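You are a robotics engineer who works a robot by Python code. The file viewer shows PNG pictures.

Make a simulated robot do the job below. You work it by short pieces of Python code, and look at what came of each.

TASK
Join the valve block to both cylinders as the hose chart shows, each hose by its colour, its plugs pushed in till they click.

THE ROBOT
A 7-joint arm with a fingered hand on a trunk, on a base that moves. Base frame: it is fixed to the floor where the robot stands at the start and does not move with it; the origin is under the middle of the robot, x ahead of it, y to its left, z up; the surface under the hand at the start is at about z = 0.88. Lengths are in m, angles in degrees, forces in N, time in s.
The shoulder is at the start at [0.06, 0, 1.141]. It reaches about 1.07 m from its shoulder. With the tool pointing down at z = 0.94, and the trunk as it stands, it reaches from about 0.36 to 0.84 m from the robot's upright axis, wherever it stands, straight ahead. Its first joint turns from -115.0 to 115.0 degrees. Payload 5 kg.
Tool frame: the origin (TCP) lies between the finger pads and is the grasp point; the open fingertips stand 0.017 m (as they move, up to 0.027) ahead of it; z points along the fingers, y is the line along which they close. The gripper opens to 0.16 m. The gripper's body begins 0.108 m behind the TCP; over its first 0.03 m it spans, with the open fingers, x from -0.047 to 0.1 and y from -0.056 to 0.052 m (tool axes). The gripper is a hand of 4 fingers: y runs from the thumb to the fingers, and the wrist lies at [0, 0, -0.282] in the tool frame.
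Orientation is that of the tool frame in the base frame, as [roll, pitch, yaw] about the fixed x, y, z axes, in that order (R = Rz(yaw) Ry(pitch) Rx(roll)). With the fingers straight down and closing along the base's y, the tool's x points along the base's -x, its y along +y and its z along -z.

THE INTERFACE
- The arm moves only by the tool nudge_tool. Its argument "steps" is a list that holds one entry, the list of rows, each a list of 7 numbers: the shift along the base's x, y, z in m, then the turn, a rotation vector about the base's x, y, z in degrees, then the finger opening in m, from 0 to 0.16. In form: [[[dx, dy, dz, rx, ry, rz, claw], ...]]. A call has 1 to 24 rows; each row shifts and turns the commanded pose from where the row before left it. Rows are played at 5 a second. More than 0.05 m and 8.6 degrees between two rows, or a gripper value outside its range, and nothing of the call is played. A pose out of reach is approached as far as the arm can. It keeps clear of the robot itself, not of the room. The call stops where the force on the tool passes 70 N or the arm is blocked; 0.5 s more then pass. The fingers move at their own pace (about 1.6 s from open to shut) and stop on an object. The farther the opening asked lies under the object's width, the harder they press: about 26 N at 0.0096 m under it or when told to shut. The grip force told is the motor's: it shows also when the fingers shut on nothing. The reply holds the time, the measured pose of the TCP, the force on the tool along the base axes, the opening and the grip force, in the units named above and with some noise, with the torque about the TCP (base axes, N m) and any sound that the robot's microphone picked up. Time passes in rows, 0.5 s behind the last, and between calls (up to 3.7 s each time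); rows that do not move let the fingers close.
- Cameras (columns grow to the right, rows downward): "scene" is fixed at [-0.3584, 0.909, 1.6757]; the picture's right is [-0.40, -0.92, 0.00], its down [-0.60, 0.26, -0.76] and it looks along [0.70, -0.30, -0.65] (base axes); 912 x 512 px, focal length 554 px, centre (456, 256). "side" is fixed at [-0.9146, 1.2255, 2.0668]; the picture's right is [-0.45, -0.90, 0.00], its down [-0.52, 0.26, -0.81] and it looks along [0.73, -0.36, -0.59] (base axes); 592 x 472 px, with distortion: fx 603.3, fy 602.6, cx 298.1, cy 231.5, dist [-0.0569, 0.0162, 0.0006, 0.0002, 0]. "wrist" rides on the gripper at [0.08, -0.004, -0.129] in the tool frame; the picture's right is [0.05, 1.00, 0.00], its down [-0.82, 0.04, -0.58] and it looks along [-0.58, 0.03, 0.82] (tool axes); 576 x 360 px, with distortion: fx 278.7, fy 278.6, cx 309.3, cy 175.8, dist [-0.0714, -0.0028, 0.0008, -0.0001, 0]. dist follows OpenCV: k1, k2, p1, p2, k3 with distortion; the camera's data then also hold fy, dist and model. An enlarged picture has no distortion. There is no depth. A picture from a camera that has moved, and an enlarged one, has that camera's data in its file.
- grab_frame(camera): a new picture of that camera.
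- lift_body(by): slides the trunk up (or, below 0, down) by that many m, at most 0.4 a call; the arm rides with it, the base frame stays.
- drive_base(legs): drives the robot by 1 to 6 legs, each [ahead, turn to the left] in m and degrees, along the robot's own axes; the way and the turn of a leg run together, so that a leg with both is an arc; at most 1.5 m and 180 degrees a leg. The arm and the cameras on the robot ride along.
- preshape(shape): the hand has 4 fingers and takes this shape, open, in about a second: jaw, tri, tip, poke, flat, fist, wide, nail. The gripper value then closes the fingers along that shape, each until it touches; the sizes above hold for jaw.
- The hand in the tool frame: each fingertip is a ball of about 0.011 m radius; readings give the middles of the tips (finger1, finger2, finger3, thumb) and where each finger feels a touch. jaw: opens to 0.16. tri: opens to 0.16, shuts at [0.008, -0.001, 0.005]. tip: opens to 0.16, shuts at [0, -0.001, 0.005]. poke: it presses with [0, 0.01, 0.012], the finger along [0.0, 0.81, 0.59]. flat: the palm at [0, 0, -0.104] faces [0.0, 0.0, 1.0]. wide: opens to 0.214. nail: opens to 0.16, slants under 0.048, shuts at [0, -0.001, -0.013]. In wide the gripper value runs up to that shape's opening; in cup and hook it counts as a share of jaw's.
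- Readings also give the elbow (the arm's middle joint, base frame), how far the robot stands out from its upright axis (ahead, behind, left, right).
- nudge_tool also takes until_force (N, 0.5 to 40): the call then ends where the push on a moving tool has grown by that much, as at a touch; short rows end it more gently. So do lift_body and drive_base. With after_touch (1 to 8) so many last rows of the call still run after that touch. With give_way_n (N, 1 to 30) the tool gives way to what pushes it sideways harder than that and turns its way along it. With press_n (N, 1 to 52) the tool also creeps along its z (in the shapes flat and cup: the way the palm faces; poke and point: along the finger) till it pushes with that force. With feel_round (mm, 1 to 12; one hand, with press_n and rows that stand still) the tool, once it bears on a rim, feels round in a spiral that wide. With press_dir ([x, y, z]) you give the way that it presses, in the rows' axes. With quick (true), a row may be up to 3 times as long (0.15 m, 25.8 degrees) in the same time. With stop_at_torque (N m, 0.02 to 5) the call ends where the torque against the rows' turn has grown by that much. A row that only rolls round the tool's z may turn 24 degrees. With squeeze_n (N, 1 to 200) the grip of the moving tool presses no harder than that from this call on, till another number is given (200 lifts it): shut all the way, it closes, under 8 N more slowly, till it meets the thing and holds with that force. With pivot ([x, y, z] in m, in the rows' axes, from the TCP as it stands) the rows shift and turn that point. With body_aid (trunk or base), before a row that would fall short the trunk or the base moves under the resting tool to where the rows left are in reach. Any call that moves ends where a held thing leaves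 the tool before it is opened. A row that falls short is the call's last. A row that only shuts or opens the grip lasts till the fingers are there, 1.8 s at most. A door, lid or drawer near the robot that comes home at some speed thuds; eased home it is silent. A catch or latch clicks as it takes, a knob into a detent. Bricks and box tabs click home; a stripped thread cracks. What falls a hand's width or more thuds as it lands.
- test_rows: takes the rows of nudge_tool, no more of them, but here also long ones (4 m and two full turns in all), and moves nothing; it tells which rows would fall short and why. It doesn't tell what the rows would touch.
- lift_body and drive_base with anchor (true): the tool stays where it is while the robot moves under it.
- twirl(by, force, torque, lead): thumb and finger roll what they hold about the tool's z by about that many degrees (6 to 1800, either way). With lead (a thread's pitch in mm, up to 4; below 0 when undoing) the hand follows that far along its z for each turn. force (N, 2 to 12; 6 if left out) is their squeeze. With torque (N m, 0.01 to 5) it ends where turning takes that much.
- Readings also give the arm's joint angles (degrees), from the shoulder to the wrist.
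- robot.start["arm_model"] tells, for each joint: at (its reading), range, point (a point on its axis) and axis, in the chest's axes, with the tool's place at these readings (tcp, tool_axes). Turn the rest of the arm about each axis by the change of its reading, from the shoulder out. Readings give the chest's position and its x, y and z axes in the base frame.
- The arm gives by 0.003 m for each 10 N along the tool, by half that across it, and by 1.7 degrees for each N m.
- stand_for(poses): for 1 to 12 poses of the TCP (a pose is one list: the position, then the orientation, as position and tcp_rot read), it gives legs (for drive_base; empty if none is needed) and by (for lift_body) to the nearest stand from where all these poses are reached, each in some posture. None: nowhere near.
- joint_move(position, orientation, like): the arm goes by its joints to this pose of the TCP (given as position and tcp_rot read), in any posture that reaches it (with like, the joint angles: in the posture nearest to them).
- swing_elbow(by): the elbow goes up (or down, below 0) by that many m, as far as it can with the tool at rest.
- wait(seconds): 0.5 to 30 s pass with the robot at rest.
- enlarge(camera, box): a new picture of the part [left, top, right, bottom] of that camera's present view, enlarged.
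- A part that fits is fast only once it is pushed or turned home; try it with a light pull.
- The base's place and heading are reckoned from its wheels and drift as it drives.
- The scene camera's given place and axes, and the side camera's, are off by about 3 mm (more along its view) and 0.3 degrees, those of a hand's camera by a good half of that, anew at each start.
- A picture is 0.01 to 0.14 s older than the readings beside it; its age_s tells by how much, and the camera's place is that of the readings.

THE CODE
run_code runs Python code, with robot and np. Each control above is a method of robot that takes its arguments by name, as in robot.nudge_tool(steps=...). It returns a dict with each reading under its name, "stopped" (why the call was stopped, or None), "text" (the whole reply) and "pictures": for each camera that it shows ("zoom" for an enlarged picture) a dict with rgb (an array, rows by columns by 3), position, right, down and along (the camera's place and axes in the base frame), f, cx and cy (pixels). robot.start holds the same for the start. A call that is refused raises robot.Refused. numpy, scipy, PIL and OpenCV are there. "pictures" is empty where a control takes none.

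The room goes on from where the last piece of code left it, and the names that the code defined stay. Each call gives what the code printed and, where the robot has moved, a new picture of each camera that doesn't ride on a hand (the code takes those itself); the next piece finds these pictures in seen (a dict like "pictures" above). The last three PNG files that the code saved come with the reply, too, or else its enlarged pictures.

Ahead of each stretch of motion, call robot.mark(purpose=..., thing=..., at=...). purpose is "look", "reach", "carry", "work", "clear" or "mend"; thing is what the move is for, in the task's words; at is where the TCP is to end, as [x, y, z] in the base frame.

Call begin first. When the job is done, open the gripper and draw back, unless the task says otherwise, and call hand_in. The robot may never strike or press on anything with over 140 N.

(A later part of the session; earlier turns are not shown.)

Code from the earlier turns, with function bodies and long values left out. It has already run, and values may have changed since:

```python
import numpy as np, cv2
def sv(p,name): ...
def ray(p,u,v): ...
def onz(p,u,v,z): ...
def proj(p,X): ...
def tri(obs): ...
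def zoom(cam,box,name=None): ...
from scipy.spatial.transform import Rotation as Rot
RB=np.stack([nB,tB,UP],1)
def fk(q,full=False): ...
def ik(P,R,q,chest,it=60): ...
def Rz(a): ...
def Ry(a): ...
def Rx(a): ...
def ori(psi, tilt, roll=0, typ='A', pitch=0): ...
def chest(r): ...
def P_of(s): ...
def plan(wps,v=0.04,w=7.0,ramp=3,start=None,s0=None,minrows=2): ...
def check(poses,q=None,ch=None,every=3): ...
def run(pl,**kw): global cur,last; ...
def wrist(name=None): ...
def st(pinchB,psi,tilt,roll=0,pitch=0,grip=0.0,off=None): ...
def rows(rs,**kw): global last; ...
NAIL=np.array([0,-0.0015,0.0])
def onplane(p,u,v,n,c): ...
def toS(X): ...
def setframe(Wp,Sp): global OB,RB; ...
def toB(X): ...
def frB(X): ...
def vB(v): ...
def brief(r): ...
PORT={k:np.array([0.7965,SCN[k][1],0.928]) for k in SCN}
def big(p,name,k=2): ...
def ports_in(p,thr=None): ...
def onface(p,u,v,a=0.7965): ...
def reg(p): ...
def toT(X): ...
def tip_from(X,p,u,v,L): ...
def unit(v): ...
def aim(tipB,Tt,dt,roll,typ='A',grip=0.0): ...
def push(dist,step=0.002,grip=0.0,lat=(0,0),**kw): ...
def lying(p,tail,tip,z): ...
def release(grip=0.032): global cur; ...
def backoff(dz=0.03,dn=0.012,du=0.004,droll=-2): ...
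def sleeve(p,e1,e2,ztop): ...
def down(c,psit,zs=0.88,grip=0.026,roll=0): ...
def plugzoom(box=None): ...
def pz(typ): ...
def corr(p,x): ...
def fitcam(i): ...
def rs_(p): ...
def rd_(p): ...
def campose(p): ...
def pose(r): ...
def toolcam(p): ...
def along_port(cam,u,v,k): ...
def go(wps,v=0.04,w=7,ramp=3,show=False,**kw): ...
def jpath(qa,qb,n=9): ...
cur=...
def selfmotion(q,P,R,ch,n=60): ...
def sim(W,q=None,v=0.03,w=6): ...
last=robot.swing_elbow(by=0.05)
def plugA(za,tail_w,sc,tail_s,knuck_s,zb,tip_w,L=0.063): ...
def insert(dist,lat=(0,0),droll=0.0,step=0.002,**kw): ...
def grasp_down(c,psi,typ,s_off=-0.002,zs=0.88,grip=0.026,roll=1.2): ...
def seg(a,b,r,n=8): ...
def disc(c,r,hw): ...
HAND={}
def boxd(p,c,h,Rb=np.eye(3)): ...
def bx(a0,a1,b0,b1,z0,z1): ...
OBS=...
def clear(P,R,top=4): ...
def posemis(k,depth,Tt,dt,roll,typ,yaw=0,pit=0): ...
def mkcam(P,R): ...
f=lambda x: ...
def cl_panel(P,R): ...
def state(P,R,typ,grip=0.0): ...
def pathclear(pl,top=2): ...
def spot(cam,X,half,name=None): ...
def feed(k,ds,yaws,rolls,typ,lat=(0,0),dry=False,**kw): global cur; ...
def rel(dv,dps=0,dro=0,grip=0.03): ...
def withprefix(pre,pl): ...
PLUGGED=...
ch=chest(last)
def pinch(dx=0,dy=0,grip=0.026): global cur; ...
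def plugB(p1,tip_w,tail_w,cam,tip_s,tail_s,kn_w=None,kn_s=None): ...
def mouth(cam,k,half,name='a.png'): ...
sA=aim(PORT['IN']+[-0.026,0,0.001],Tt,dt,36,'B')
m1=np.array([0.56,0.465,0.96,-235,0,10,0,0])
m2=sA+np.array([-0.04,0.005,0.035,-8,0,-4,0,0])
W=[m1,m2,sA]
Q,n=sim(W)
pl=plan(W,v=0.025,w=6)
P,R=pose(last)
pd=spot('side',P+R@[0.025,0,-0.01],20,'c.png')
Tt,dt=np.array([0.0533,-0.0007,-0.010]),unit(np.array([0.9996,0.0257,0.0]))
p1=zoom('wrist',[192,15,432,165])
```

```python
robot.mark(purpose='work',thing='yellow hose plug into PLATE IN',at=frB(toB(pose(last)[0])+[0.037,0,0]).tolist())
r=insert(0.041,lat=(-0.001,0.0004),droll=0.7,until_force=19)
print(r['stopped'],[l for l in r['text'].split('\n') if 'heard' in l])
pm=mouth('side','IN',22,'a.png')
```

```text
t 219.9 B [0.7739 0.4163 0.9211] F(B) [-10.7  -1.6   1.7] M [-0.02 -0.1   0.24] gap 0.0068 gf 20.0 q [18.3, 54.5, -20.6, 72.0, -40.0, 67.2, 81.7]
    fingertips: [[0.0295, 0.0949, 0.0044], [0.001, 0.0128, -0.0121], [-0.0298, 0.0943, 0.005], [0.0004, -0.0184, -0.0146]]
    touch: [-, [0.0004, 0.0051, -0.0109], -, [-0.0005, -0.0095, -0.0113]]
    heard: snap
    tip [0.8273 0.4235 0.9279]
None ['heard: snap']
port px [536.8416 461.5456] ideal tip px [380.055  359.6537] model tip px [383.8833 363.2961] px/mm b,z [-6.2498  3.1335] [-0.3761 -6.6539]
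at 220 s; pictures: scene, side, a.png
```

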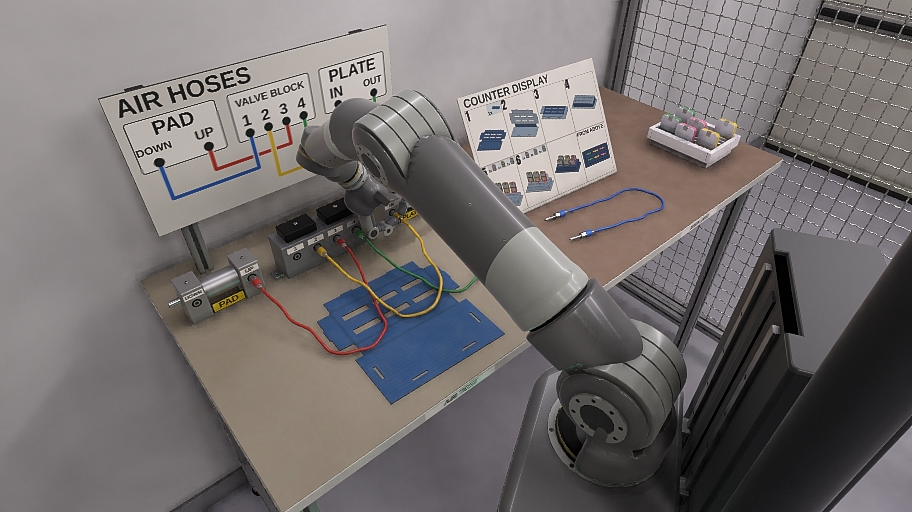

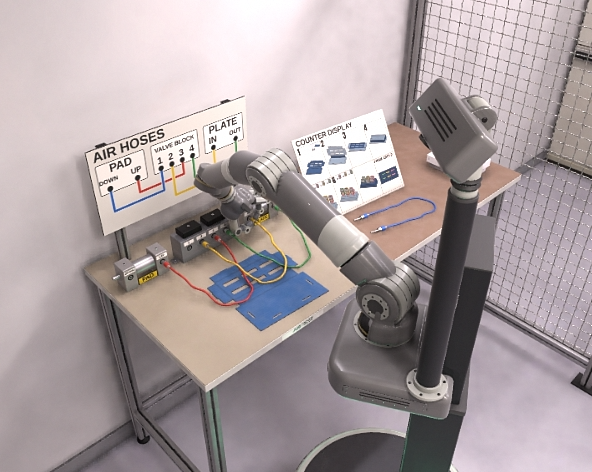

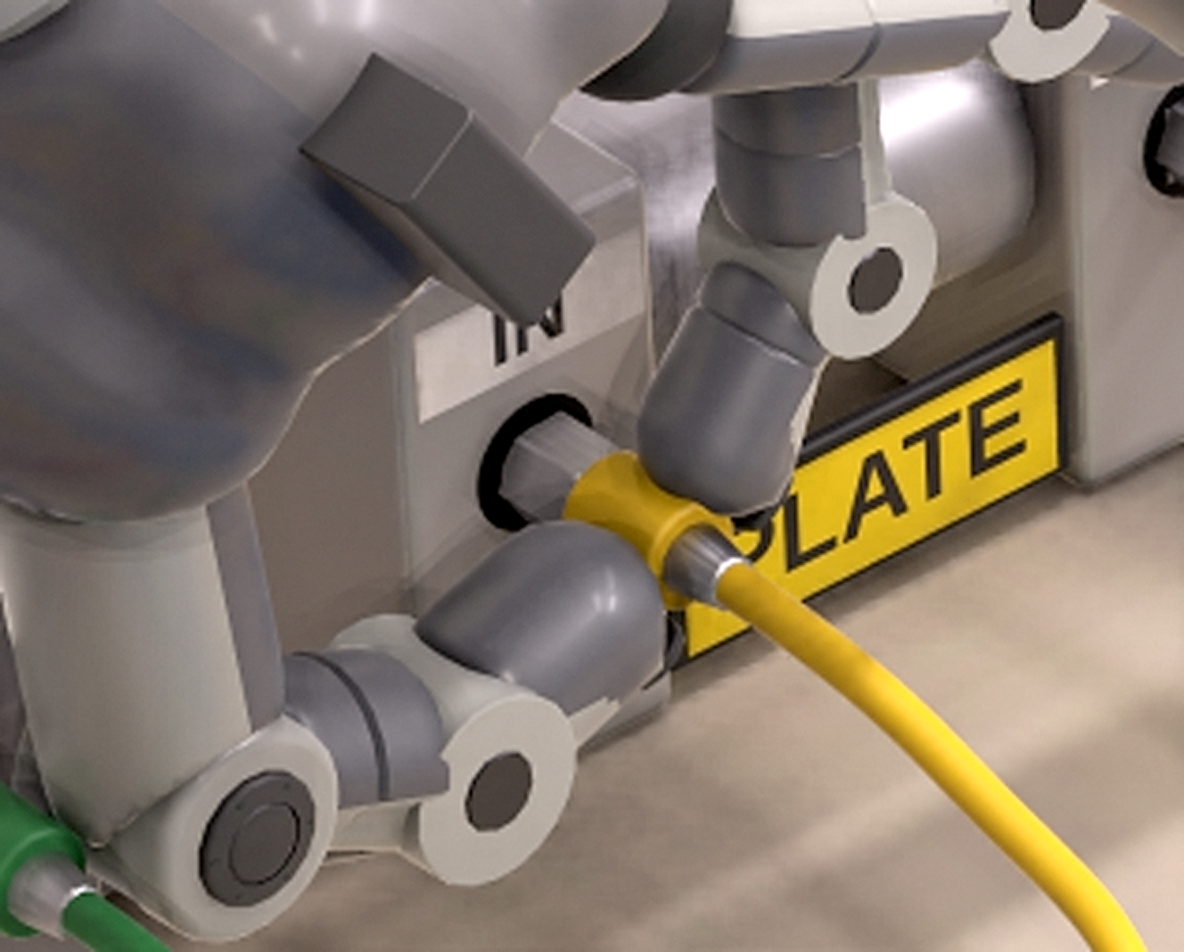

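```python
robot.mark(purpose='work',thing='yellow hose plug in PLATE IN',at=frB(toB(pose(last)[0])-[0.004,0,0]).tolist())
r=push(-0.008,step=0.002)
PLUGGED.append('IN')
print(HAND['th'])
P,R=pose(last)
for name,d in [('-z',-R[:,2]),('up',np.array([0,0,1.])),('up-b',RB@unit(np.array([0,0.3,1.]))),('-a up',RB@unit(np.array([-0.6,0.2,1.])))]:
    print(name,[clear(P+d*k,R,2) for k in (0.005,0.01,0.02,0.03)])
zb=spot('scene',frB([0.54,0.04,0.888]),75,'b.png')
zb2=spot('side',frB([0.54,0.04,0.888]),50,'c.png')
```

```text
t 220.8 B [0.7726 0.4156 0.9226] F(B) [ 6.5 -2.9 -1.1] M [ 0.03  0.01 -0.12] gap 0.0063 gf 19.9 q [18.0, 54.0, -20.7, 72.9, -40.0, 66.6, 82.2]
    fingertips: [[0.0295, 0.0949, 0.0044], [0.001, 0.0128, -0.0121], [-0.0298, 0.0943, 0.005], [0.0004, -0.0184, -0.0146]]
    touch: [-, [-0.0002, 0.0052, -0.0115], -, [0.0, -0.0099, -0.011]]
    tip [0.8259 0.4229 0.9294]
[[ 0.     -0.017  -0.014   0.0115]
 [ 0.     -0.0201 -0.0151  0.0115]
 [ 0.     -0.0233 -0.0161  0.0115]
 [ 0.     -0.0264 -0.0172  0.0115]
 [ 0.     -0.0296 -0.0183  0.0115]
 [ 0.     -0.0327 -0.0194  0.0115]
 [ 0.     -0.0359 -0.0204  0.0115]
 [ 0.     -0.039  -0.0215  0.0115]
 [ 0.     -0.039  -0.0215  0.012 ]
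 [ 0.     -0.0421 -0.0266  0.012 ]
 [ 0.     -0.0453 -0.0318  0.012 ]
 [ 0.     -0.0484 -0.0369  0.012 ]
 [ 0.     -0.0516 -0.0421  0.012 ]
 [ 0.     -0.0547 -0.0472  0.012 ]
 [ 0.     -0.0579 -0.0524  0.012 ]
 [ 0.     -0.061  -0.0575  0.012 ]
 [ 0.     -0.061  -0.0575  0.0145]
 [ 0.     -0.0574 -0.0641  0.0145]
 [ 0.     -0.0539 -0.0708  0.0145]
 [ 0.     -0.0503 -0.0774  0.0145]
 [ 0.     -0.0467 -0.0841  0.0145]
 [ 0.     -0.0431 -0.0907  0.0145]
 [ 0.     -0.0396 -0.0974  0.0145]
 [ 0.     -0.036  -0.104   0.0145]
 [-0.0116 -0.03   -0.0215  0.003 ]
 [-0.0116 -0.0317 -0.0162  0.003 ]
 [-0.0116 -0.0362 -0.0129  0.003 ]
 [-0.0116 -0.0418 -0.0129  0.003 ]
 [-0.0116 -0.0463 -0.0162  0.003 ]
 [-0.0116 -0.048  -0.0215  0.003 ]
 [-0.0116 -0.0463 -0.0268  0.003 ]
 [-0.0116 -0.0418 -0.0301  0.003 ]
 [-0.0116 -0.0362 -0.0301  0.003 ]
 [-0.0116 -0.0317 -0.0268  0.003 ]
 [ 0.0116 -0.03   -0.0215  0.003 ]
 [ 0.0116 -0.0317 -0.0162  0.003 ]
 [ 0.0116 -0.0362 -0.0129  0.003 ]
 [ 0.0116 -0.0418 -0.0129  0.003 ]
 [ 0.0116 -0.0463 -0.0162  0.003 ]
 [ 0.0116 -0.048  -0.0215  0.003 ]
 [ 0.0116 -0.0463 -0.0268  0.003 ]
 [ 0.0116 -0.0418 -0.0301  0.003 ]
 [ 0.0116 -0.0362 -0.0301  0.003 ]
 [ 0.0116 -0.0317 -0.0268  0.003 ]
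 [-0.015  -0.051  -0.0575  0.003 ]
 [-0.015  -0.0529 -0.0516  0.003 ]
 [-0.015  -0.0579 -0.048   0.003 ]
 [-0.015  -0.0641 -0.048   0.003 ]
 [-0.015  -0.0691 -0.0516  0.003 ]
 [-0.015  -0.071  -0.0575  0.003 ]
 [-0.015  -0.0691 -0.0634  0.003 ]
 [-0.015  -0.0641 -0.067   0.003 ]
 [-0.015  -0.0579 -0.067   0.003 ]
 [-0.015  -0.0529 -0.0634  0.003 ]
 [ 0.015  -0.051  -0.0575  0.003 ]
 [ 0.015  -0.0529 -0.0516  0.003 ]
 [ 0.015  -0.0579 -0.048   0.003 ]
 [ 0.015  -0.0641 -0.048   0.003 ]
 [ 0.015  -0.0691 -0.0516  0.003 ]
 [ 0.015  -0.071  -0.0575  0.003 ]
 [ 0.015  -0.0691 -0.0634  0.003 ]
 [ 0.015  -0.0641 -0.067   0.003 ]
 [ 0.015  -0.0579 -0.067   0.003 ]
 [ 0.015  -0.0529 -0.0634  0.003 ]]
-z [[(-2.6, 'th', 'plugIN'), (1.3, 'f2', 'plugIN')], [(0.6, 'th', 'plugIN'), (1.9, 'th', 'plug4')], [(4.4, 'th', 'plug4'), (7.5, 'th', 'VB')], [(7.5, 'th', 'VB'), (10.0, 'th', 'plug4')]]
up [[(-5.4, 'th', 'plugIN'), (3.7, 'f2', 'plugIN')], [(-4.3, 'th', 'plugIN'), (7.5, 'th', 'plug4')], [(1.7, 'th', 'plugIN'), (7.9, 'th', 'VB')], [(7.9, 'th', 'VB'), (10.1, 'th', 'plugIN')]]
up-b [[(-4.0, 'th', 'plugIN'), (2.7, 'f2', 'plugIN')], [(-1.7, 'th', 'plugIN'), (4.9, 'th', 'plug4')], [(5.4, 'th', 'plugIN'), (7.5, 'th', 'VB')], [(7.8, 'th', 'VB'), (13.3, 'th', 'IN')]]
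-a up [[(-4.6, 'th', 'plugIN'), (2.6, 'f2', 'plugIN')], [(-3.1, 'th', 'plugIN'), (5.4, 'th', 'plug4')], [(3.6, 'th', 'plugIN'), (10.6, 'th', 'plug4')], [(12.1, 'th', 'plugIN'), (16.7, 'th', 'plug4')]]
at 221 s; pictures: scene, side, b.png, c.png
```

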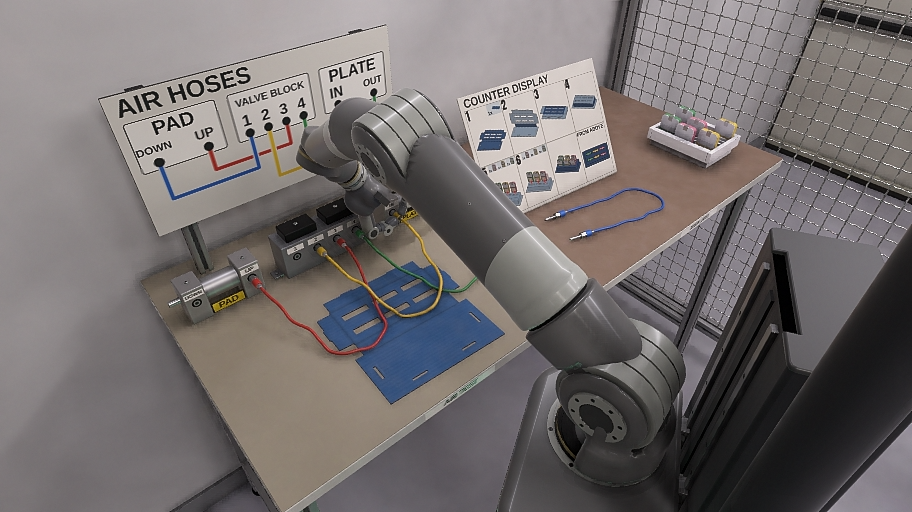

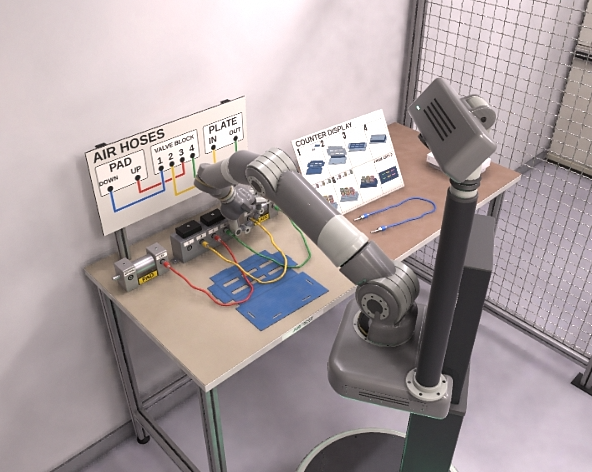

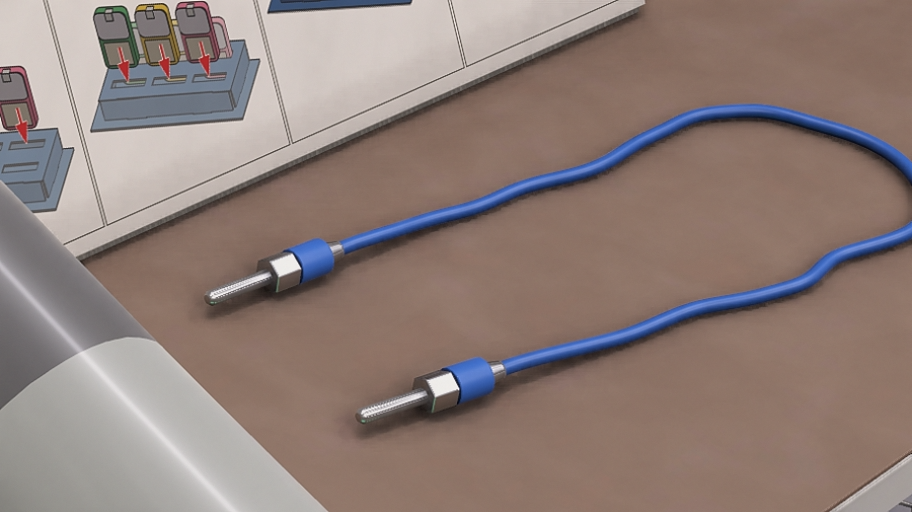

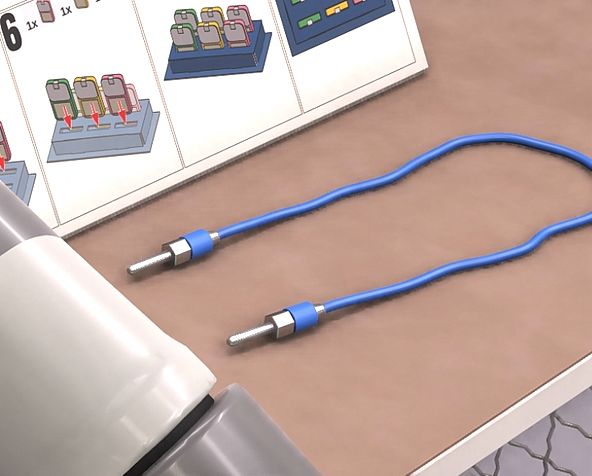

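```python
cb2,psb2=lying(zb,(505,368),(359,417),0.8875)
cb1,psb1=lying(zb,(342,247),(208,300),0.8875)
lying(zb2,(325,308),(230,343),0.8875);lying(zb2,(219,235),(130,271),0.8875)
for px in [(65,245),(645,5),(80,262),(645,15)]: print(toB(onz(zb,*px,0.88)))
print(ch)
print(OBS['panel'])
print(toB(np.array(last['chest position'])))
g=st([cb2[0],cb2[1],0.8805],psb2-180,0,1.2,grip=0.026,off=NAIL)
P,R=P_of(g)
for nm,x in [('f1',[0.03,0.124,-0.014]),('f3',[-0.03,0.124,-0.014]),('f1 shut',[0.03,0.095,0.0]),('f3 shut',[-0.03,0.095,0.0]),('kn1',[0.03,0.135,-0.04])]: print(nm,toB(P+R@x))
print(HAND['f1'])
```

```text
sleeve [0.4886 0.0983 0.8875] psi 76.1 len 0.0669
sleeve [0.5786 0.087  0.8875] psi 81.2 len 0.0672
sleeve [0.4881 0.0984 0.8875] psi 77.4 len 0.0672
sleeve [0.578  0.0866 0.8875] psi 80.8 len 0.0667
[0.6544 0.1441 0.88  ]
[ 0.6164 -0.1798  0.88  ]
[0.6425 0.1477 0.88  ]
[ 0.6113 -0.1731  0.88  ]
(array([-0.1227,  0.5299,  1.1398]), array([[ 0.675 , -0.7379,  0.    ],
       [ 0.7379,  0.675 ,  0.    ],
       [ 0.0001,  0.    ,  1.    ]]))
(array([0.7056, 0.027 , 1.0088]), array([0.0015, 0.207 , 0.151 ]), array([[ 0.8558,  0.0919,  0.509 ],
       [-0.0784,  0.9958, -0.0479],
       [-0.5113,  0.0011,  0.8594]]))
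[0.0485 0.5495 1.1416]
f1 [0.6174 0.0974 0.8971]
f3 [0.603  0.0392 0.8971]
f1 shut [0.5895 0.1043 0.8825]
f3 shut [0.5751 0.0461 0.8825]
kn1 [0.6275 0.0949 0.9233]
[[ 0.03    0.095   0.004   0.0095]
 [ 0.03    0.0946  0.0004  0.0095]
 [ 0.03    0.0941 -0.0031  0.0095]
 [ 0.03    0.0937 -0.0067  0.0095]
 [ 0.03    0.0933 -0.0103  0.0095]
 [ 0.03    0.0929 -0.0139  0.0095]
 [ 0.03    0.0924 -0.0174  0.0095]
 [ 0.03    0.092  -0.021   0.0095]
 [ 0.03    0.092  -0.021   0.01  ]
 [ 0.03    0.0893 -0.0267  0.01  ]
 [ 0.03    0.0866 -0.0324  0.01  ]
 [ 0.03    0.0839 -0.0381  0.01  ]
 [ 0.03    0.0811 -0.0439  0.01  ]
 [ 0.03    0.0784 -0.0496  0.01  ]
 [ 0.03    0.0757 -0.0553  0.01  ]
 [ 0.03    0.073  -0.061   0.01  ]
 [ 0.03    0.073  -0.061   0.011 ]
 [ 0.03    0.0683 -0.0671  0.011 ]
 [ 0.03    0.0636 -0.0733  0.011 ]
 [ 0.03    0.0589 -0.0794  0.011 ]
 [ 0.03    0.0541 -0.0856  0.011 ]
 [ 0.03    0.0494 -0.0917  0.011 ]
 [ 0.03    0.0447 -0.0979  0.011 ]
 [ 0.03    0.04   -0.104   0.011 ]
 [ 0.02    0.1    -0.021   0.003 ]
 [ 0.02    0.0985 -0.0163  0.003 ]
 [ 0.02    0.0945 -0.0134  0.003 ]
 [ 0.02    0.0895 -0.0134  0.003 ]
 [ 0.02    0.0855 -0.0163  0.003 ]
 [ 0.02    0.084  -0.021   0.003 ]
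 [ 0.02    0.0855 -0.0257  0.003 ]
 [ 0.02    0.0895 -0.0286  0.003 ]
 [ 0.02    0.0945 -0.0286  0.003 ]
 [ 0.02    0.0985 -0.0257  0.003 ]
 [ 0.04    0.1    -0.021   0.003 ]
 [ 0.04    0.0985 -0.0163  0.003 ]
 [ 0.04    0.0945 -0.0134  0.003 ]
 [ 0.04    0.0895 -0.0134  0.003 ]
 [ 0.04    0.0855 -0.0163  0.003 ]
 [ 0.04    0.084  -0.021   0.003 ]
 [ 0.04    0.0855 -0.0257  0.003 ]
 [ 0.04    0.0895 -0.0286  0.003 ]
 [ 0.04    0.0945 -0.0286  0.003 ]
 [ 0.04    0.0985 -0.0257  0.003 ]
 [ 0.0195  0.0825 -0.061   0.003 ]
 [ 0.0195  0.0807 -0.0554  0.003 ]
 [ 0.0195  0.0759 -0.052   0.003 ]
 [ 0.0195  0.0701 -0.052   0.003 ]
 [ 0.0195  0.0653 -0.0554  0.003 ]
 [ 0.0195  0.0635 -0.061   0.003 ]
 [ 0.0195  0.0653 -0.0666  0.003 ]
 [ 0.0195  0.0701 -0.07    0.003 ]
 [ 0.0195  0.0759 -0.07    0.003 ]
 [ 0.0195  0.0807 -0.0666  0.003 ]
 [ 0.0405  0.0825 -0.061   0.003 ]
 [ 0.0405  0.0807 -0.0554  0.003 ]
 [ 0.0405  0.0759 -0.052   0.003 ]
 [ 0.0405  0.0701 -0.052   0.003 ]
 [ 0.0405  0.0653 -0.0554  0.003 ]
 [ 0.0405  0.0635 -0.061   0.003 ]
 [ 0.0405  0.0653 -0.0666  0.003 ]
 [ 0.0405  0.0701 -0.07    0.003 ]
 [ 0.0405  0.0759 -0.07    0.003 ]
 [ 0.0405  0.0807 -0.0666  0.003 ]
 [ 0.024   0.1     0.0155  0.0012]
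 [ 0.03    0.1     0.0155  0.0012]
 [ 0.036   0.1     0.0155  0.0012]
 [ 0.024   0.105   0.004   0.0012]
 [ 0.036   0.105   0.004   0.0012]
 [ 0.03    0.095   0.004   0.0115]]
at 221 s; pictures: none, as the robot has not moved
```

```python
P,R=pose(last)
pg=st([0.488,0.097,0.917],-103.3,0,grip=0.026,off=NAIL)
b0=cur.copy();b0[:3]=toB(P+R[:,1]*0.003-R[:,2]*0.028)+[-0.016,-0.002,0.008];b0[5]-=2;b0[7]=0.026
m1=np.array([0.66,0.42,1.0,-168,0,20,0,0.026])
m2=np.array([0.52,0.27,1.0,-132,0,6,0,0.026])
m3=np.array([0.485,0.12,0.965,-106,0,0,0,0.026])
W=[b0,m1,m2,m3,pg]
Q,n=sim(W,v=0.04,w=6); print(n); print(np.round(Q[::3],0),np.round(Q[-1],0))
pl=plan(W,v=0.04,w=6)
for p,R_ in pl[2][::2]: print(np.round(toB(p),3),clear(p,R_,2))
T0=np.array([0.052,-0.0015,-0.010]);d0=unit(np.array([1,0,-0.02]))
for roll in (34,36,38,40,42):
    s=aim(PORT['DOWN']+[0.032,0,0],T0,d0,roll,'B');print(roll,clear(*P_of(s),4))
s=aim(PORT['DOWN']+[0.036,0,0],T0,d0,38,'B')
for d in (0,0.04,0.06,0.08,0.1):
    c2=(ch[0]+ch[1][:,0]*d,ch[1]);q,e=ik(*P_of(s),[35,60,-20,50,-45,80,90],c2,200);print(d,np.round(q),round(e,4))
```

```text
19
[[ 18.  52. -21.  74. -40.  68.  81.]
 [ 22.  33. -17.  93. -35.  60.  73.]
 [ 35.  20. -10. 109. -25.  50.  50.]
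 [ 52.  17.  -7. 113. -15.  49.  13.]
 [ 66.  21.  -4. 106. -13.  57. -22.]
 [ 77.  32.  -3.  92. -16.  65. -49.]
 [ 80.  41.  -1.  86. -15.  62. -55.]] [ 80.  41.  -1.  86. -15.  62. -55.]
[0.769 0.42  0.934] [(0.7, 'th', 'plugIN'), (5.1, 'th', 'plug4')]
[0.726 0.426 0.978] [(43.4, 'th', 'plugIN'), (53.3, 'f2', 'plugIN')]
[0.664 0.421 1.   ] [(88.2, 'f1', 'plugOUT'), (90.3, 'th', 'plugIN')]
[0.609 0.396 1.   ] [(87.9, 'f1', 'panel'), (89.9, 'f1', 'plugOUT')]
[0.565 0.349 1.   ] [(75.3, 'f1', 'panel'), (103.9, 'f3', 'panel')]
[0.531 0.294 1.   ] [(76.5, 'f1', 'panel'), (110.7, 'f3', 'panel')]
[0.509 0.237 0.998] [(82.2, 'f1', 'panel'), (108.4, 'f3', 'panel')]
[0.493 0.175 0.987] [(81.6, 'f1', 'panel'), (92.4, 'f3', 'table')]
[0.486 0.11  0.953] [(55.9, 'f3', 'table'), (55.9, 'f1', 'table')]
[0.489 0.097 0.917] [(20.3, 'f1', 'table'), (20.3, 'f3', 'table')]
34 [(-0.1, 'f1', 'UP'), (6.9, 'f1', 'barrel2'), (7.2, 'f2', 'DOWN'), (7.8, 'th', 'DOWN')]
36 [(3.0, 'f1', 'UP'), (7.2, 'f2', 'DOWN'), (7.6, 'th', 'DOWN'), (10.0, 'f1', 'barrel2')]
38 [(6.2, 'f1', 'UP'), (7.3, 'f2', 'DOWN'), (7.3, 'th', 'DOWN'), (12.9, 'f1', 'barrel2')]
40 [(7.1, 'th', 'DOWN'), (7.3, 'f2', 'DOWN'), (9.4, 'f1', 'UP'), (13.5, 'f2', 'barrel2')]
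42 [(6.8, 'th', 'DOWN'), (7.3, 'f2', 'DOWN'), (12.6, 'f1', 'UP'), (13.6, 'f2', 'barrel2')]
0 [-42.  53.   8.  82. -43. 100. 144.] 0.0
0.04 [-43.  51.  10.  89. -40.  96. 150.] 0.0
0.06 [-44.  49.  11.  92. -39.  94. 152.] 0.0
0.08 [-44.  48.  12.  94. -38.  92. 154.] 0.0
0.1 [-45.  47.  13.  97. -37.  90. 157.] 0.0
at 221 s; pictures: none, as the robot has not moved
```

```python
T0=np.array(robot.start['arm_model']['tcp'])
x,Rx=fk(last['joint angles']);print(toB(ch[0]+ch[1]@x),toB(pose(last)[0]))
TB=np.array([0.052,-0.0015,-0.010]);DB=unit(np.array([1,0,-0.02]))
s=aim(PORT['DOWN']+[0.036,0,0],TB,DB,37,'B')
for d in (0,0.04,0.06,0.08,0.1):
    c2=(ch[0]+ch[1][:,0]*d,ch[1]);q,e=ik(*P_of(s),[0,60,-20,50,-45,80,90],c2,300);print(d,np.round(q),round(e,4))
Q,n=sim(W,v=0.04,w=6); print(n); print(np.round(Q[::3],0),np.round(Q[-1],0))
g=st([0.488,0.097,0.8805],-103.3,0,1.2,grip=0.026,off=NAIL)
for d in (0,0.08):
    c2=(ch[0]+ch[1][:,0]*d,ch[1])
    for nm,ss,qq in [('b2',g,Q[-1]),('b1 later',st([0.49,0.6,0.8825],-258,0,1.2,off=NAIL),[10,24,-23,126,7,38,128]),('b1 later',st([0.52,0.68,0.8825],-258,0,1.2,off=NAIL),[10,24,-23,126,7,38,128]),('port1',aim(PORT['1']+[0.036,0,0],TB,DB,44,'B'),[0,65,-21,57,-55,94,90])]:
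        q,e=ik(*P_of(ss),qq,c2,300);print(d,nm,np.round(q),round(e,4))
```

```text
[0.7727 0.4173 0.9205] [0.7726 0.4156 0.9226]
Traceback (most recent call last):
  File "code114", line 4, in <module>
    s=aim(PORT['DOWN']+[0.036,0,0],TB,DB,37,'B')
  File "code36", line 8, in aim
    R=ori(0 if typ=='A' else -180,0,roll)@C
      ~~~^^^^^^^^^^^^^^^^^^^^^^^^^^^^^^^^
  File "code9", line 31, in ori
    return RB@Rz(psi)@Ry(-pitch)@Rx(roll)@M
                                 ~~^^^^^^
TypeError: 'numpy.ndarray' object is not callable
at 221 s; pictures: none, as the robot has not moved
```

```python
Rx=lambda a:Rot.from_euler('x',a,degrees=True).as_matrix()
print(np.degrees(Rot.from_matrix(P_of(cur)[1]@pose(last)[1].T).magnitude()))
s=aim(PORT['DOWN']+[0.036,0,0],TB,DB,37,'B')
for d in (0,0.04,0.06,0.08,0.1):
    c2=(ch[0]+ch[1][:,0]*d,ch[1]);q,e=ik(*P_of(s),[0,60,-20,50,-45,80,90],c2,300);print(d,np.round(q),round(e,4))
Q,n=sim(W,v=0.04,w=6); print(n); print(np.round(Q[::3],0),np.round(Q[-1],0))
g=st([0.488,0.097,0.8805],-103.3,0,1.2,grip=0.026,off=NAIL)
for d in (0,0.08):
    c2=(ch[0]+ch[1][:,0]*d,ch[1])
    for nm,ss,qq in [('b2',g,Q[-1]),('b1 later',st([0.49,0.6,0.8825],-258,0,1.2,off=NAIL),[10,24,-23,126,7,38,128]),('b1 later',st([0.52,0.68,0.8825],-258,0,1.2,off=NAIL),[10,24,-23,126,7,38,128]),('port1',aim(PORT['1']+[0.036,0,0],TB,DB,44,'B'),[0,65,-21,57,-55,94,90])]:
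        q,e=ik(*P_of(ss),qq,c2,300);print(d,nm,np.round(q),round(e,4))
```

```text
0.2562944628132927
0 [ -6.  86. -16.   7. -62. 131.  72.] 0.0352
0.04 [ -6.  84. -26.  12. -55. 133.  69.] 0.0001
0.06 [-10.  72. -21.  37. -48. 114.  84.] 0.0
0.08 [-12.  66. -20.  48. -46. 106.  90.] 0.0
0.1 [-13.  62. -19.  57. -45. 101.  94.] 0.0
19
[[ 18.  52. -21.  74. -40.  68.  81.]
 [ 22.  33. -17.  93. -35.  60.  73.]
 [ 35.  20. -10. 109. -25.  50.  50.]
 [ 52.  17.  -7. 113. -15.  49.  13.]
 [ 66.  21.  -4. 106. -13.  57. -22.]
 [ 77.  32.  -3.  92. -16.  65. -49.]
 [ 80.  41.  -1.  86. -15.  62. -55.]] [ 80.  41.  -1.  86. -15.  62. -55.]
0 b2 [ 81.  44.  -1.  88. -13.  56. -54.] 0.0
0 b1 later [  2.  22. -27. 131.   9.  37. 145.] 0.0
0 b1 later [ -6.  26. -25. 124.   9.  41. 154.] 0.0001
0 port1 [  0.  67. -19.  51. -53.  98.  87.] 0.0
0.08 b2 [ 88.  43.  -1.  89. -12.  55. -62.] 0.0001
0.08 b1 later [  5.  15. -29. 142.   9.  30. 141.] 0.0
0.08 b1 later [ -5.  19. -27. 137.   9.  33. 153.] 0.0
0.08 port1 [ -2.  54. -18.  77. -52.  83.  99.] 0.0
at 221 s; pictures: none, as the robot has not moved
```

```python
robot.mark(purpose='clear',thing='yellow hose plug in PLATE IN',at=frB(b0[:3]).tolist())
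release(0.022)
P,R=pose(last)
b0=cur.copy();b0[:3]=toB(P+R[:,1]*0.002-R[:,2]*0.028)+[-0.016,0,0.005];b0[5]-=2;b0[7]=0.024
robot.mark(purpose='reach',thing='first plug of the blue hose',at=frB(pg[:3]).tolist())
go([b0,m1,m2,m3,pg],v=0.035,w=6,ramp=4)
w=wrist('a.png'); zg=zoom('wrist',[230,85,390,185],'b.png')
```

```text
t 223.2 B [0.773  0.4117 0.9206] F(B) [ 1.3 -6.9 -1.6] M [-0.06 -0.   -0.16] gap 0.0235 gf 0.1 q [18.3, 54.3, -20.9, 72.5, -40.0, 66.9, 82.0]
    mean force: [1.6, -3.48, -0.12]
    fingertips: [[0.0305, 0.1236, -0.0134], [-0.0001, 0.0217, -0.0115], [-0.0303, 0.1247, -0.0138], [-0.0001, -0.0271, -0.0146]]
    touch: [-, -, -, [0.0012, -0.0818, -0.0665]]
    mean F(B) [ 0.48 -3.8  -0.12]
rows 21
t 227.8 B [0.485  0.1026 0.9183] F(B) [ 0.9 -0.2  0.4] M [-0.01  0.03  0.01] gap 0.0253 gf 0.0 q [79.5, 40.4, -2.4, 87.5, -14.0, 61.3, -56.3]
    fingertips: [[0.0298, 0.1249, -0.0153], [0.0002, 0.0231, -0.0115], [-0.0299, 0.1251, -0.0153], [-0.0003, -0.026, -0.0134]]
at 228 s; pictures: scene, side, a.png, b.png
```

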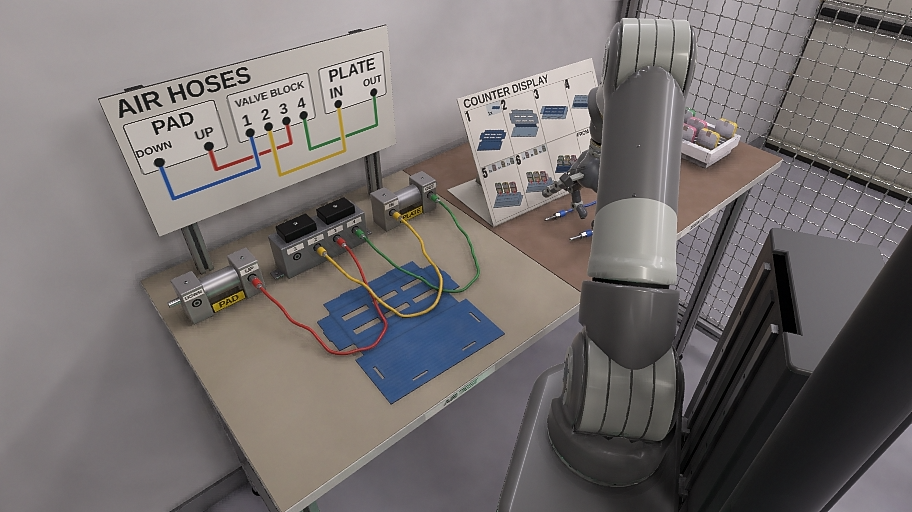

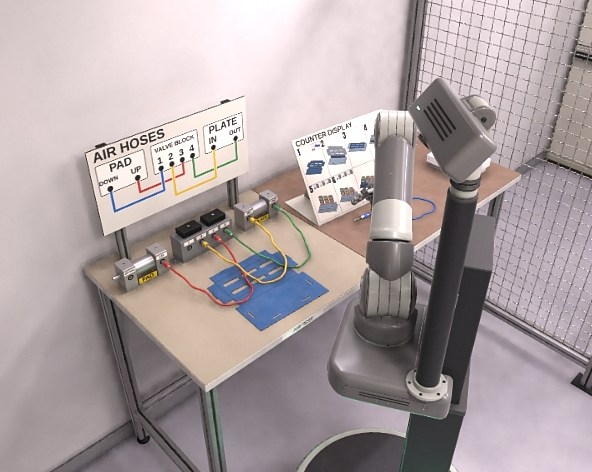

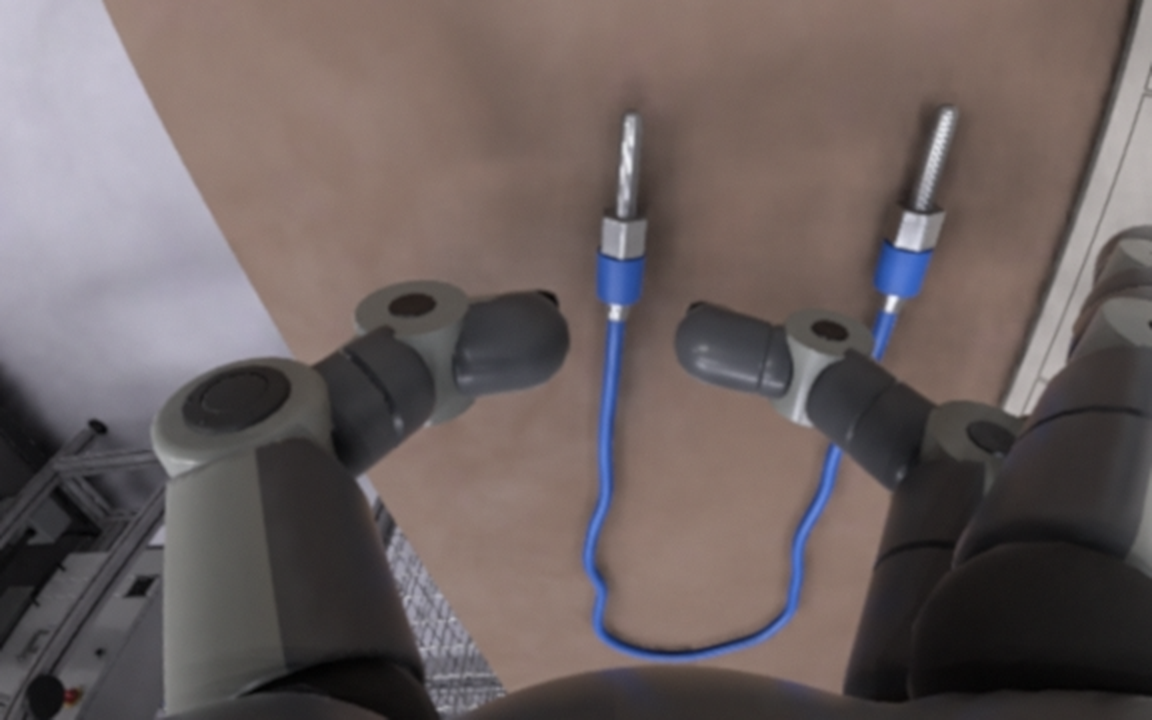

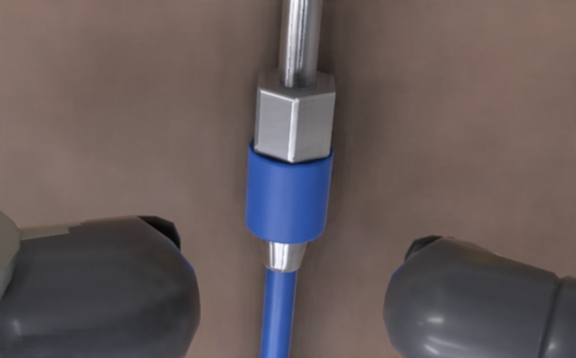

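```python
c=sleeve(zg,(290,163),(285,242),0.895)
_,psi=lying(w,(617/2,320/2),(632/2,116/2),0.8875)
print('panel edge',toB(onz(w,1010/2,385/2,0.88)),toB(onz(w,1135/2,5/2,0.88)))
robot.mark(purpose='reach',thing='first plug of the blue hose',at=frB([c[0],c[1],0.881]).tolist())
grasp_down(c,psi,'B',s_off=-0.004,zs=0.88,roll=1.2)
zc=zoom('wrist',[230,120,390,220],'b.png')
```

```text
sleeve len 0.015466426952732336 [0.4853 0.1012 0.895 ]
sleeve [0.4854 0.1006 0.8875] psi 76.2 len 0.0658
panel edge [0.6298 0.0218 0.88  ] [0.6421 0.1568 0.88  ]
rows 4
t 229.1 B [0.4878 0.0965 0.8791] F(B) [ 0.2 -0.4 -0.9] M [-0.03  0.01  0.  ] gap 0.0253 gf 0.1 q [79.8, 43.7, -2.4, 87.9, -11.8, 55.6, -54.2]
    fingertips: [[0.0298, 0.1249, -0.0153], [0.0002, 0.0231, -0.0115], [-0.0299, 0.1251, -0.0153], [-0.0003, -0.026, -0.0134]]
   residual [-0.002   0.0004  0.    ]
t 230.6 B [0.4854 0.0969 0.8774] F(B) [0.1 0.6 0.5] M [ 0.    0.   -0.03] gap 0.0269 gf 0.0 q [79.9, 43.7, -2.4, 88.3, -11.6, 55.1, -54.2]
    mean force: [-0.54, 0.19, 2.48]
    fingertips: [[0.0298, 0.1249, -0.0153], [0.0003, 0.0229, -0.0118], [-0.0299, 0.1251, -0.0153], [0.0006, -0.0252, -0.0156]]
    touch: [-, -, -, [-0.0005, -0.0263, -0.0017]]
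    mean F(B) [-0.46  0.34  2.48]
at 231 s; pictures: scene, side, b.png
```

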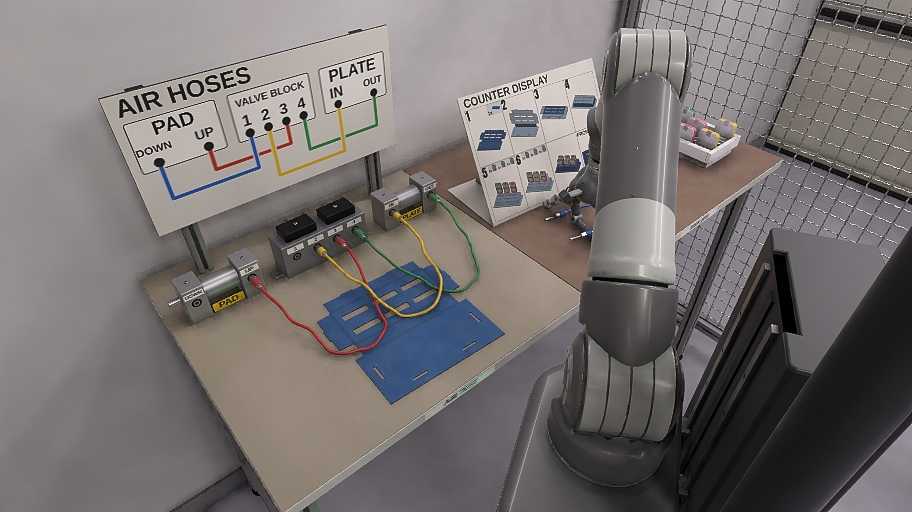

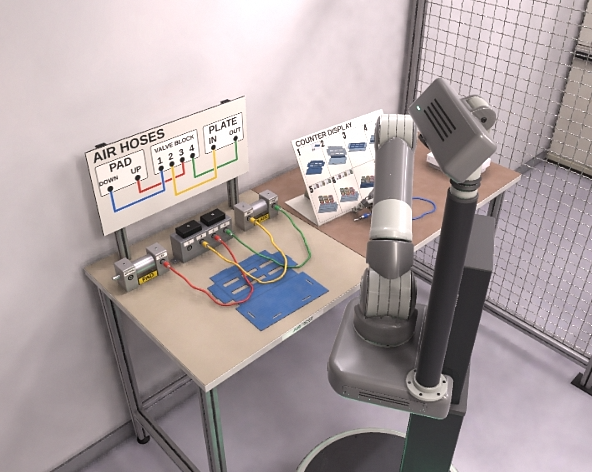

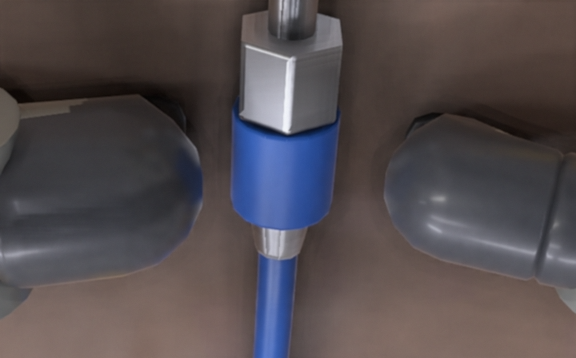

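```python
pinch(-0.0007,-0.001)
robot.mark(purpose='carry',thing='first plug of the blue hose to PAD DOWN',at=frB(PORT['DOWN']-[0.075,0,0]).tolist())
rows([[0,0,0.008,0,0,0,0]]*2,squeeze_n=20)
w=wrist('a.png');zc=zoom('wrist',[230,60,390,220],'b.png')
W=[np.array([0.47,0.13,1.0,-112,0,0,0,0]),np.array([0.48,0.26,1.15,-128,0,0,0,0]),np.array([0.54,0.46,1.22,-150,0,5,0,0]),np.array([0.56,0.62,1.22,-165,0,12,0,0])]
Q,n=sim(W,v=0.03,w=6); print(n); print(np.round(Q[::2],0),np.round(Q[-1],0))
```

```text
t 232.1 B [0.485  0.0978 0.8778] F(B) [-0.3 -1.2  1.4] M [-0.03 -0.12 -0.05] gap 0.0119 gf 5.7 q [80.0, 43.7, -2.4, 88.5, -11.6, 55.0, -54.3]
    mean force: [-0.39, -0.12, 2.74]
    fingertips: [[0.0293, 0.1187, -0.0097], [0.0001, 0.0144, -0.0139], [-0.0313, 0.1185, -0.01], [0.0003, -0.02, -0.0153]]
    touch: [[0.0311, 0.1189, -0.0001], [-0.0005, 0.0053, -0.0111], [-0.0298, 0.1187, 0.0005], [0.0002, -0.0109, -0.0105]]
    mean F(B) [-0.41  0.    2.74]
t 233.0 B [0.4834 0.0973 0.8922] F(B) [-0.   0.2  1.1] M [ 0.   -0.06 -0.01] gap 0.0079 gf 20.7 q [79.9, 42.2, -2.5, 88.5, -12.0, 56.6, -54.9]
    fingertips: [[0.0301, 0.0992, 0.0022], [-0.0004, 0.0129, -0.0113], [-0.0295, 0.1002, 0.002], [0.0003, -0.0183, -0.0149]]
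    touch: [-, [0.0, 0.0069, -0.0118], -, [0.0003, -0.0093, -0.0108]]
26
[[ 80.  41.  -3.  89. -12.  58. -55.]
 [ 78.  36.  -4.  90. -14.  63. -53.]
 [ 76.  30.  -6.  92. -16.  69. -49.]
 [ 73.  24.  -7.  93. -18.  74. -45.]
 [ 70.  18.  -7.  95. -20.  80. -39.]
 [ 66.  13.  -7.  96. -23.  85. -32.]
 [ 62.   8.  -6.  98. -25.  88. -22.]
 [ 58.   5.  -3.  98. -27.  91. -10.]
 [ 53.   3.  -0.  98. -29.  92.   3.]
 [ 49.   1.   4.  98. -31.  92.  17.]
 [ 44.   0.   8.  99. -33.  92.  32.]
 [ 39.   1.  13.  99. -37.  93.  47.]
 [ 35.   3.  16.  97. -41.  95.  59.]] [ 34.   3.  17.  96. -42.  96.  61.]
at 234 s; pictures: scene, side, a.png, b.png
```

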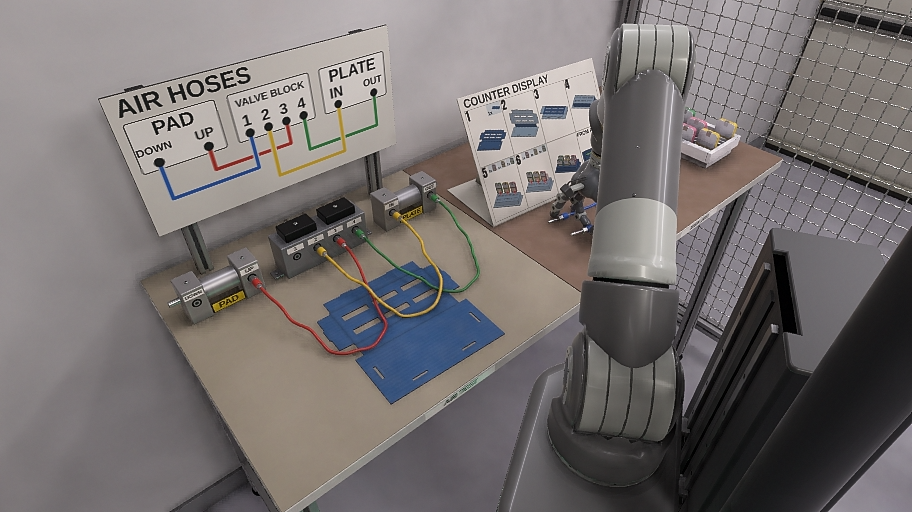

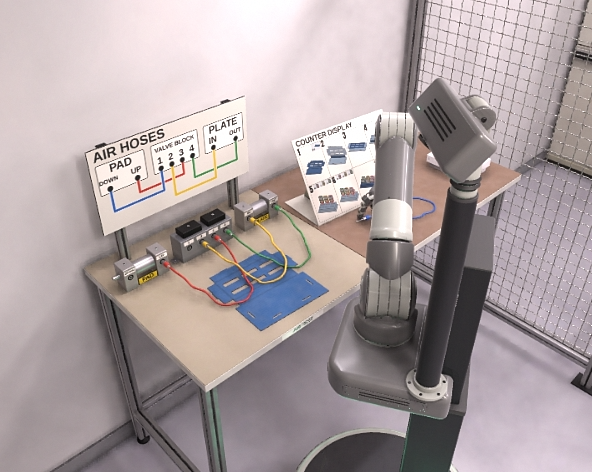

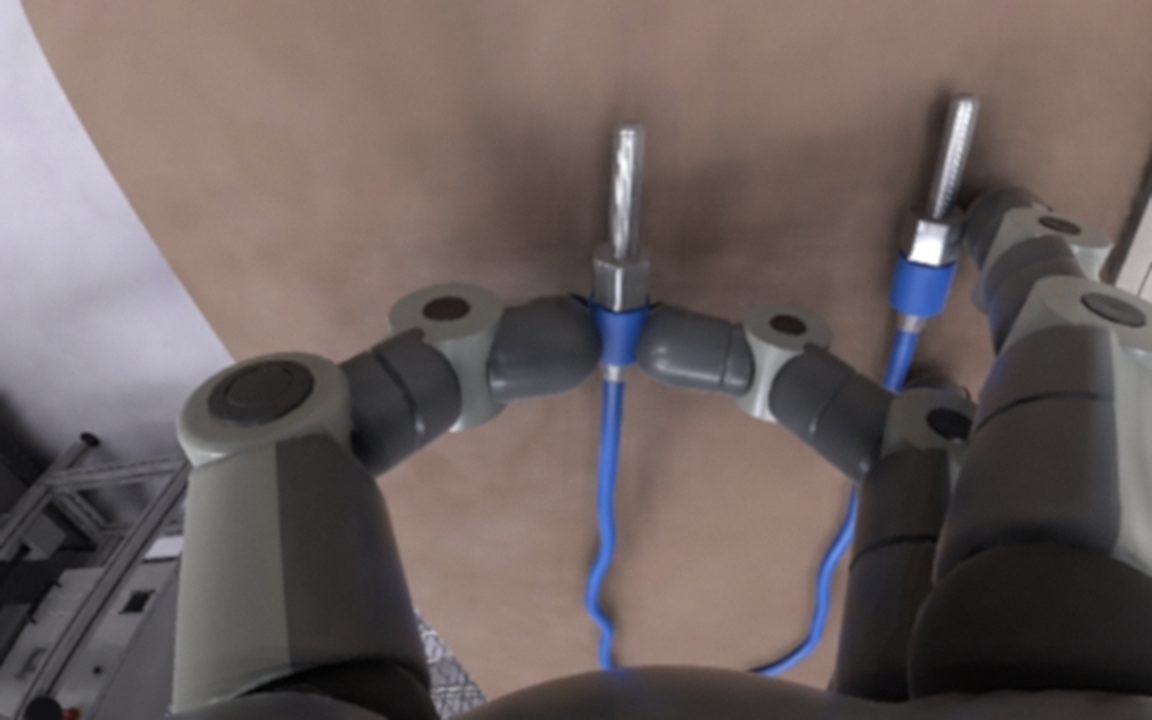

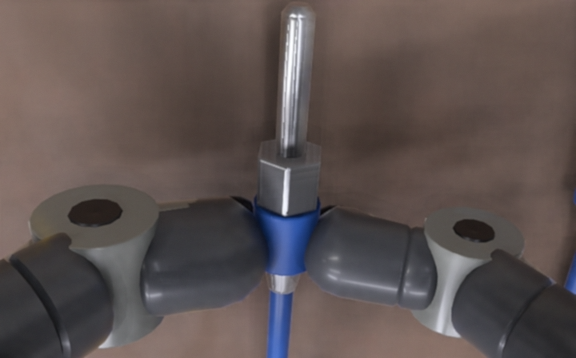

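```python
for zc_,ac in [(1.16,0.55),(1.14,0.55),(1.18,0.57),(1.16,0.57)]:
    W=[np.array([0.485,0.12,1.0,-110,0,0,0,0]),np.array([0.52,0.26,zc_-0.03,-122,0,0,0,0]),np.array([ac,0.46,zc_,-135,0,3,0,0]),np.array([ac,0.66,zc_,-148,0,10,0,0])]
    Q,n=sim(W,v=0.03,w=6); print(zc_,ac,n,'min q2',Q[:,1].min().round(),np.round(Q[-1],0))
    pl=plan(W,v=0.03,w=6);print(min([clear(p,R_,1)[0] for p,R_ in pl[2][3:]]))
```

```text
1.16 0.55 26 min q2 1.0 [ 30.   3.  16. 106. -35.  82.  55.]
(79.8, 'f1', 'panel')
1.14 0.55 26 min q2 2.0 [ 29.   3.  16. 108. -34.  78.  57.]
(79.0, 'f1', 'panel')
1.18 0.57 27 min q2 3.0 [ 29.   5.  15. 100. -36.  86.  52.]
(79.1, 'f1', 'panel')
1.16 0.57 27 min q2 4.0 [ 28.   5.  14. 103. -35.  82.  54.]
(78.3, 'f1', 'panel')
at 234 s; pictures: none, as the robot has not moved
```

```python
W=[np.array([0.485,0.12,1.0,-108,0,0,0,0]),np.array([0.53,0.26,1.13,-118,0,0,0,0]),np.array([0.565,0.46,1.17,-128,0,0,0,0]),np.array([0.57,0.62,1.17,-138,0,0,0,0])]
Q,n=sim(W,v=0.03,w=6); print(n,'min q2',Q[:,1].min().round(),np.round(Q[-1],0))
robot.mark(purpose='carry',thing='first plug of the blue hose to PAD DOWN',at=frB(PORT['DOWN']-[0.075,0,0]).tolist())
go(W,v=0.033,w=6)
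```

```text
25 min q2 6.0 [ 35.   7.  10.  99. -27.  89.  28.]
rows 23
t 238.8 B [0.5702 0.6186 1.1713] F(B) [ 0.2 -0.6 -0.6] M [ 0.03  0.01 -0.01] gap 0.0074 gf 20.6 q [31.7, 6.8, 7.1, 98.8, -26.9, 88.8, 27.1]
    fingertips: [[0.0302, 0.0948, 0.0053], [-0.0004, 0.012, -0.0121], [-0.0299, 0.094, 0.0036], [0.0003, -0.0183, -0.0149]]
    touch: [-, [-0.0006, 0.0053, -0.011], -, [-0.0001, -0.0087, -0.0108]]
at 239 s; pictures: scene, side
```

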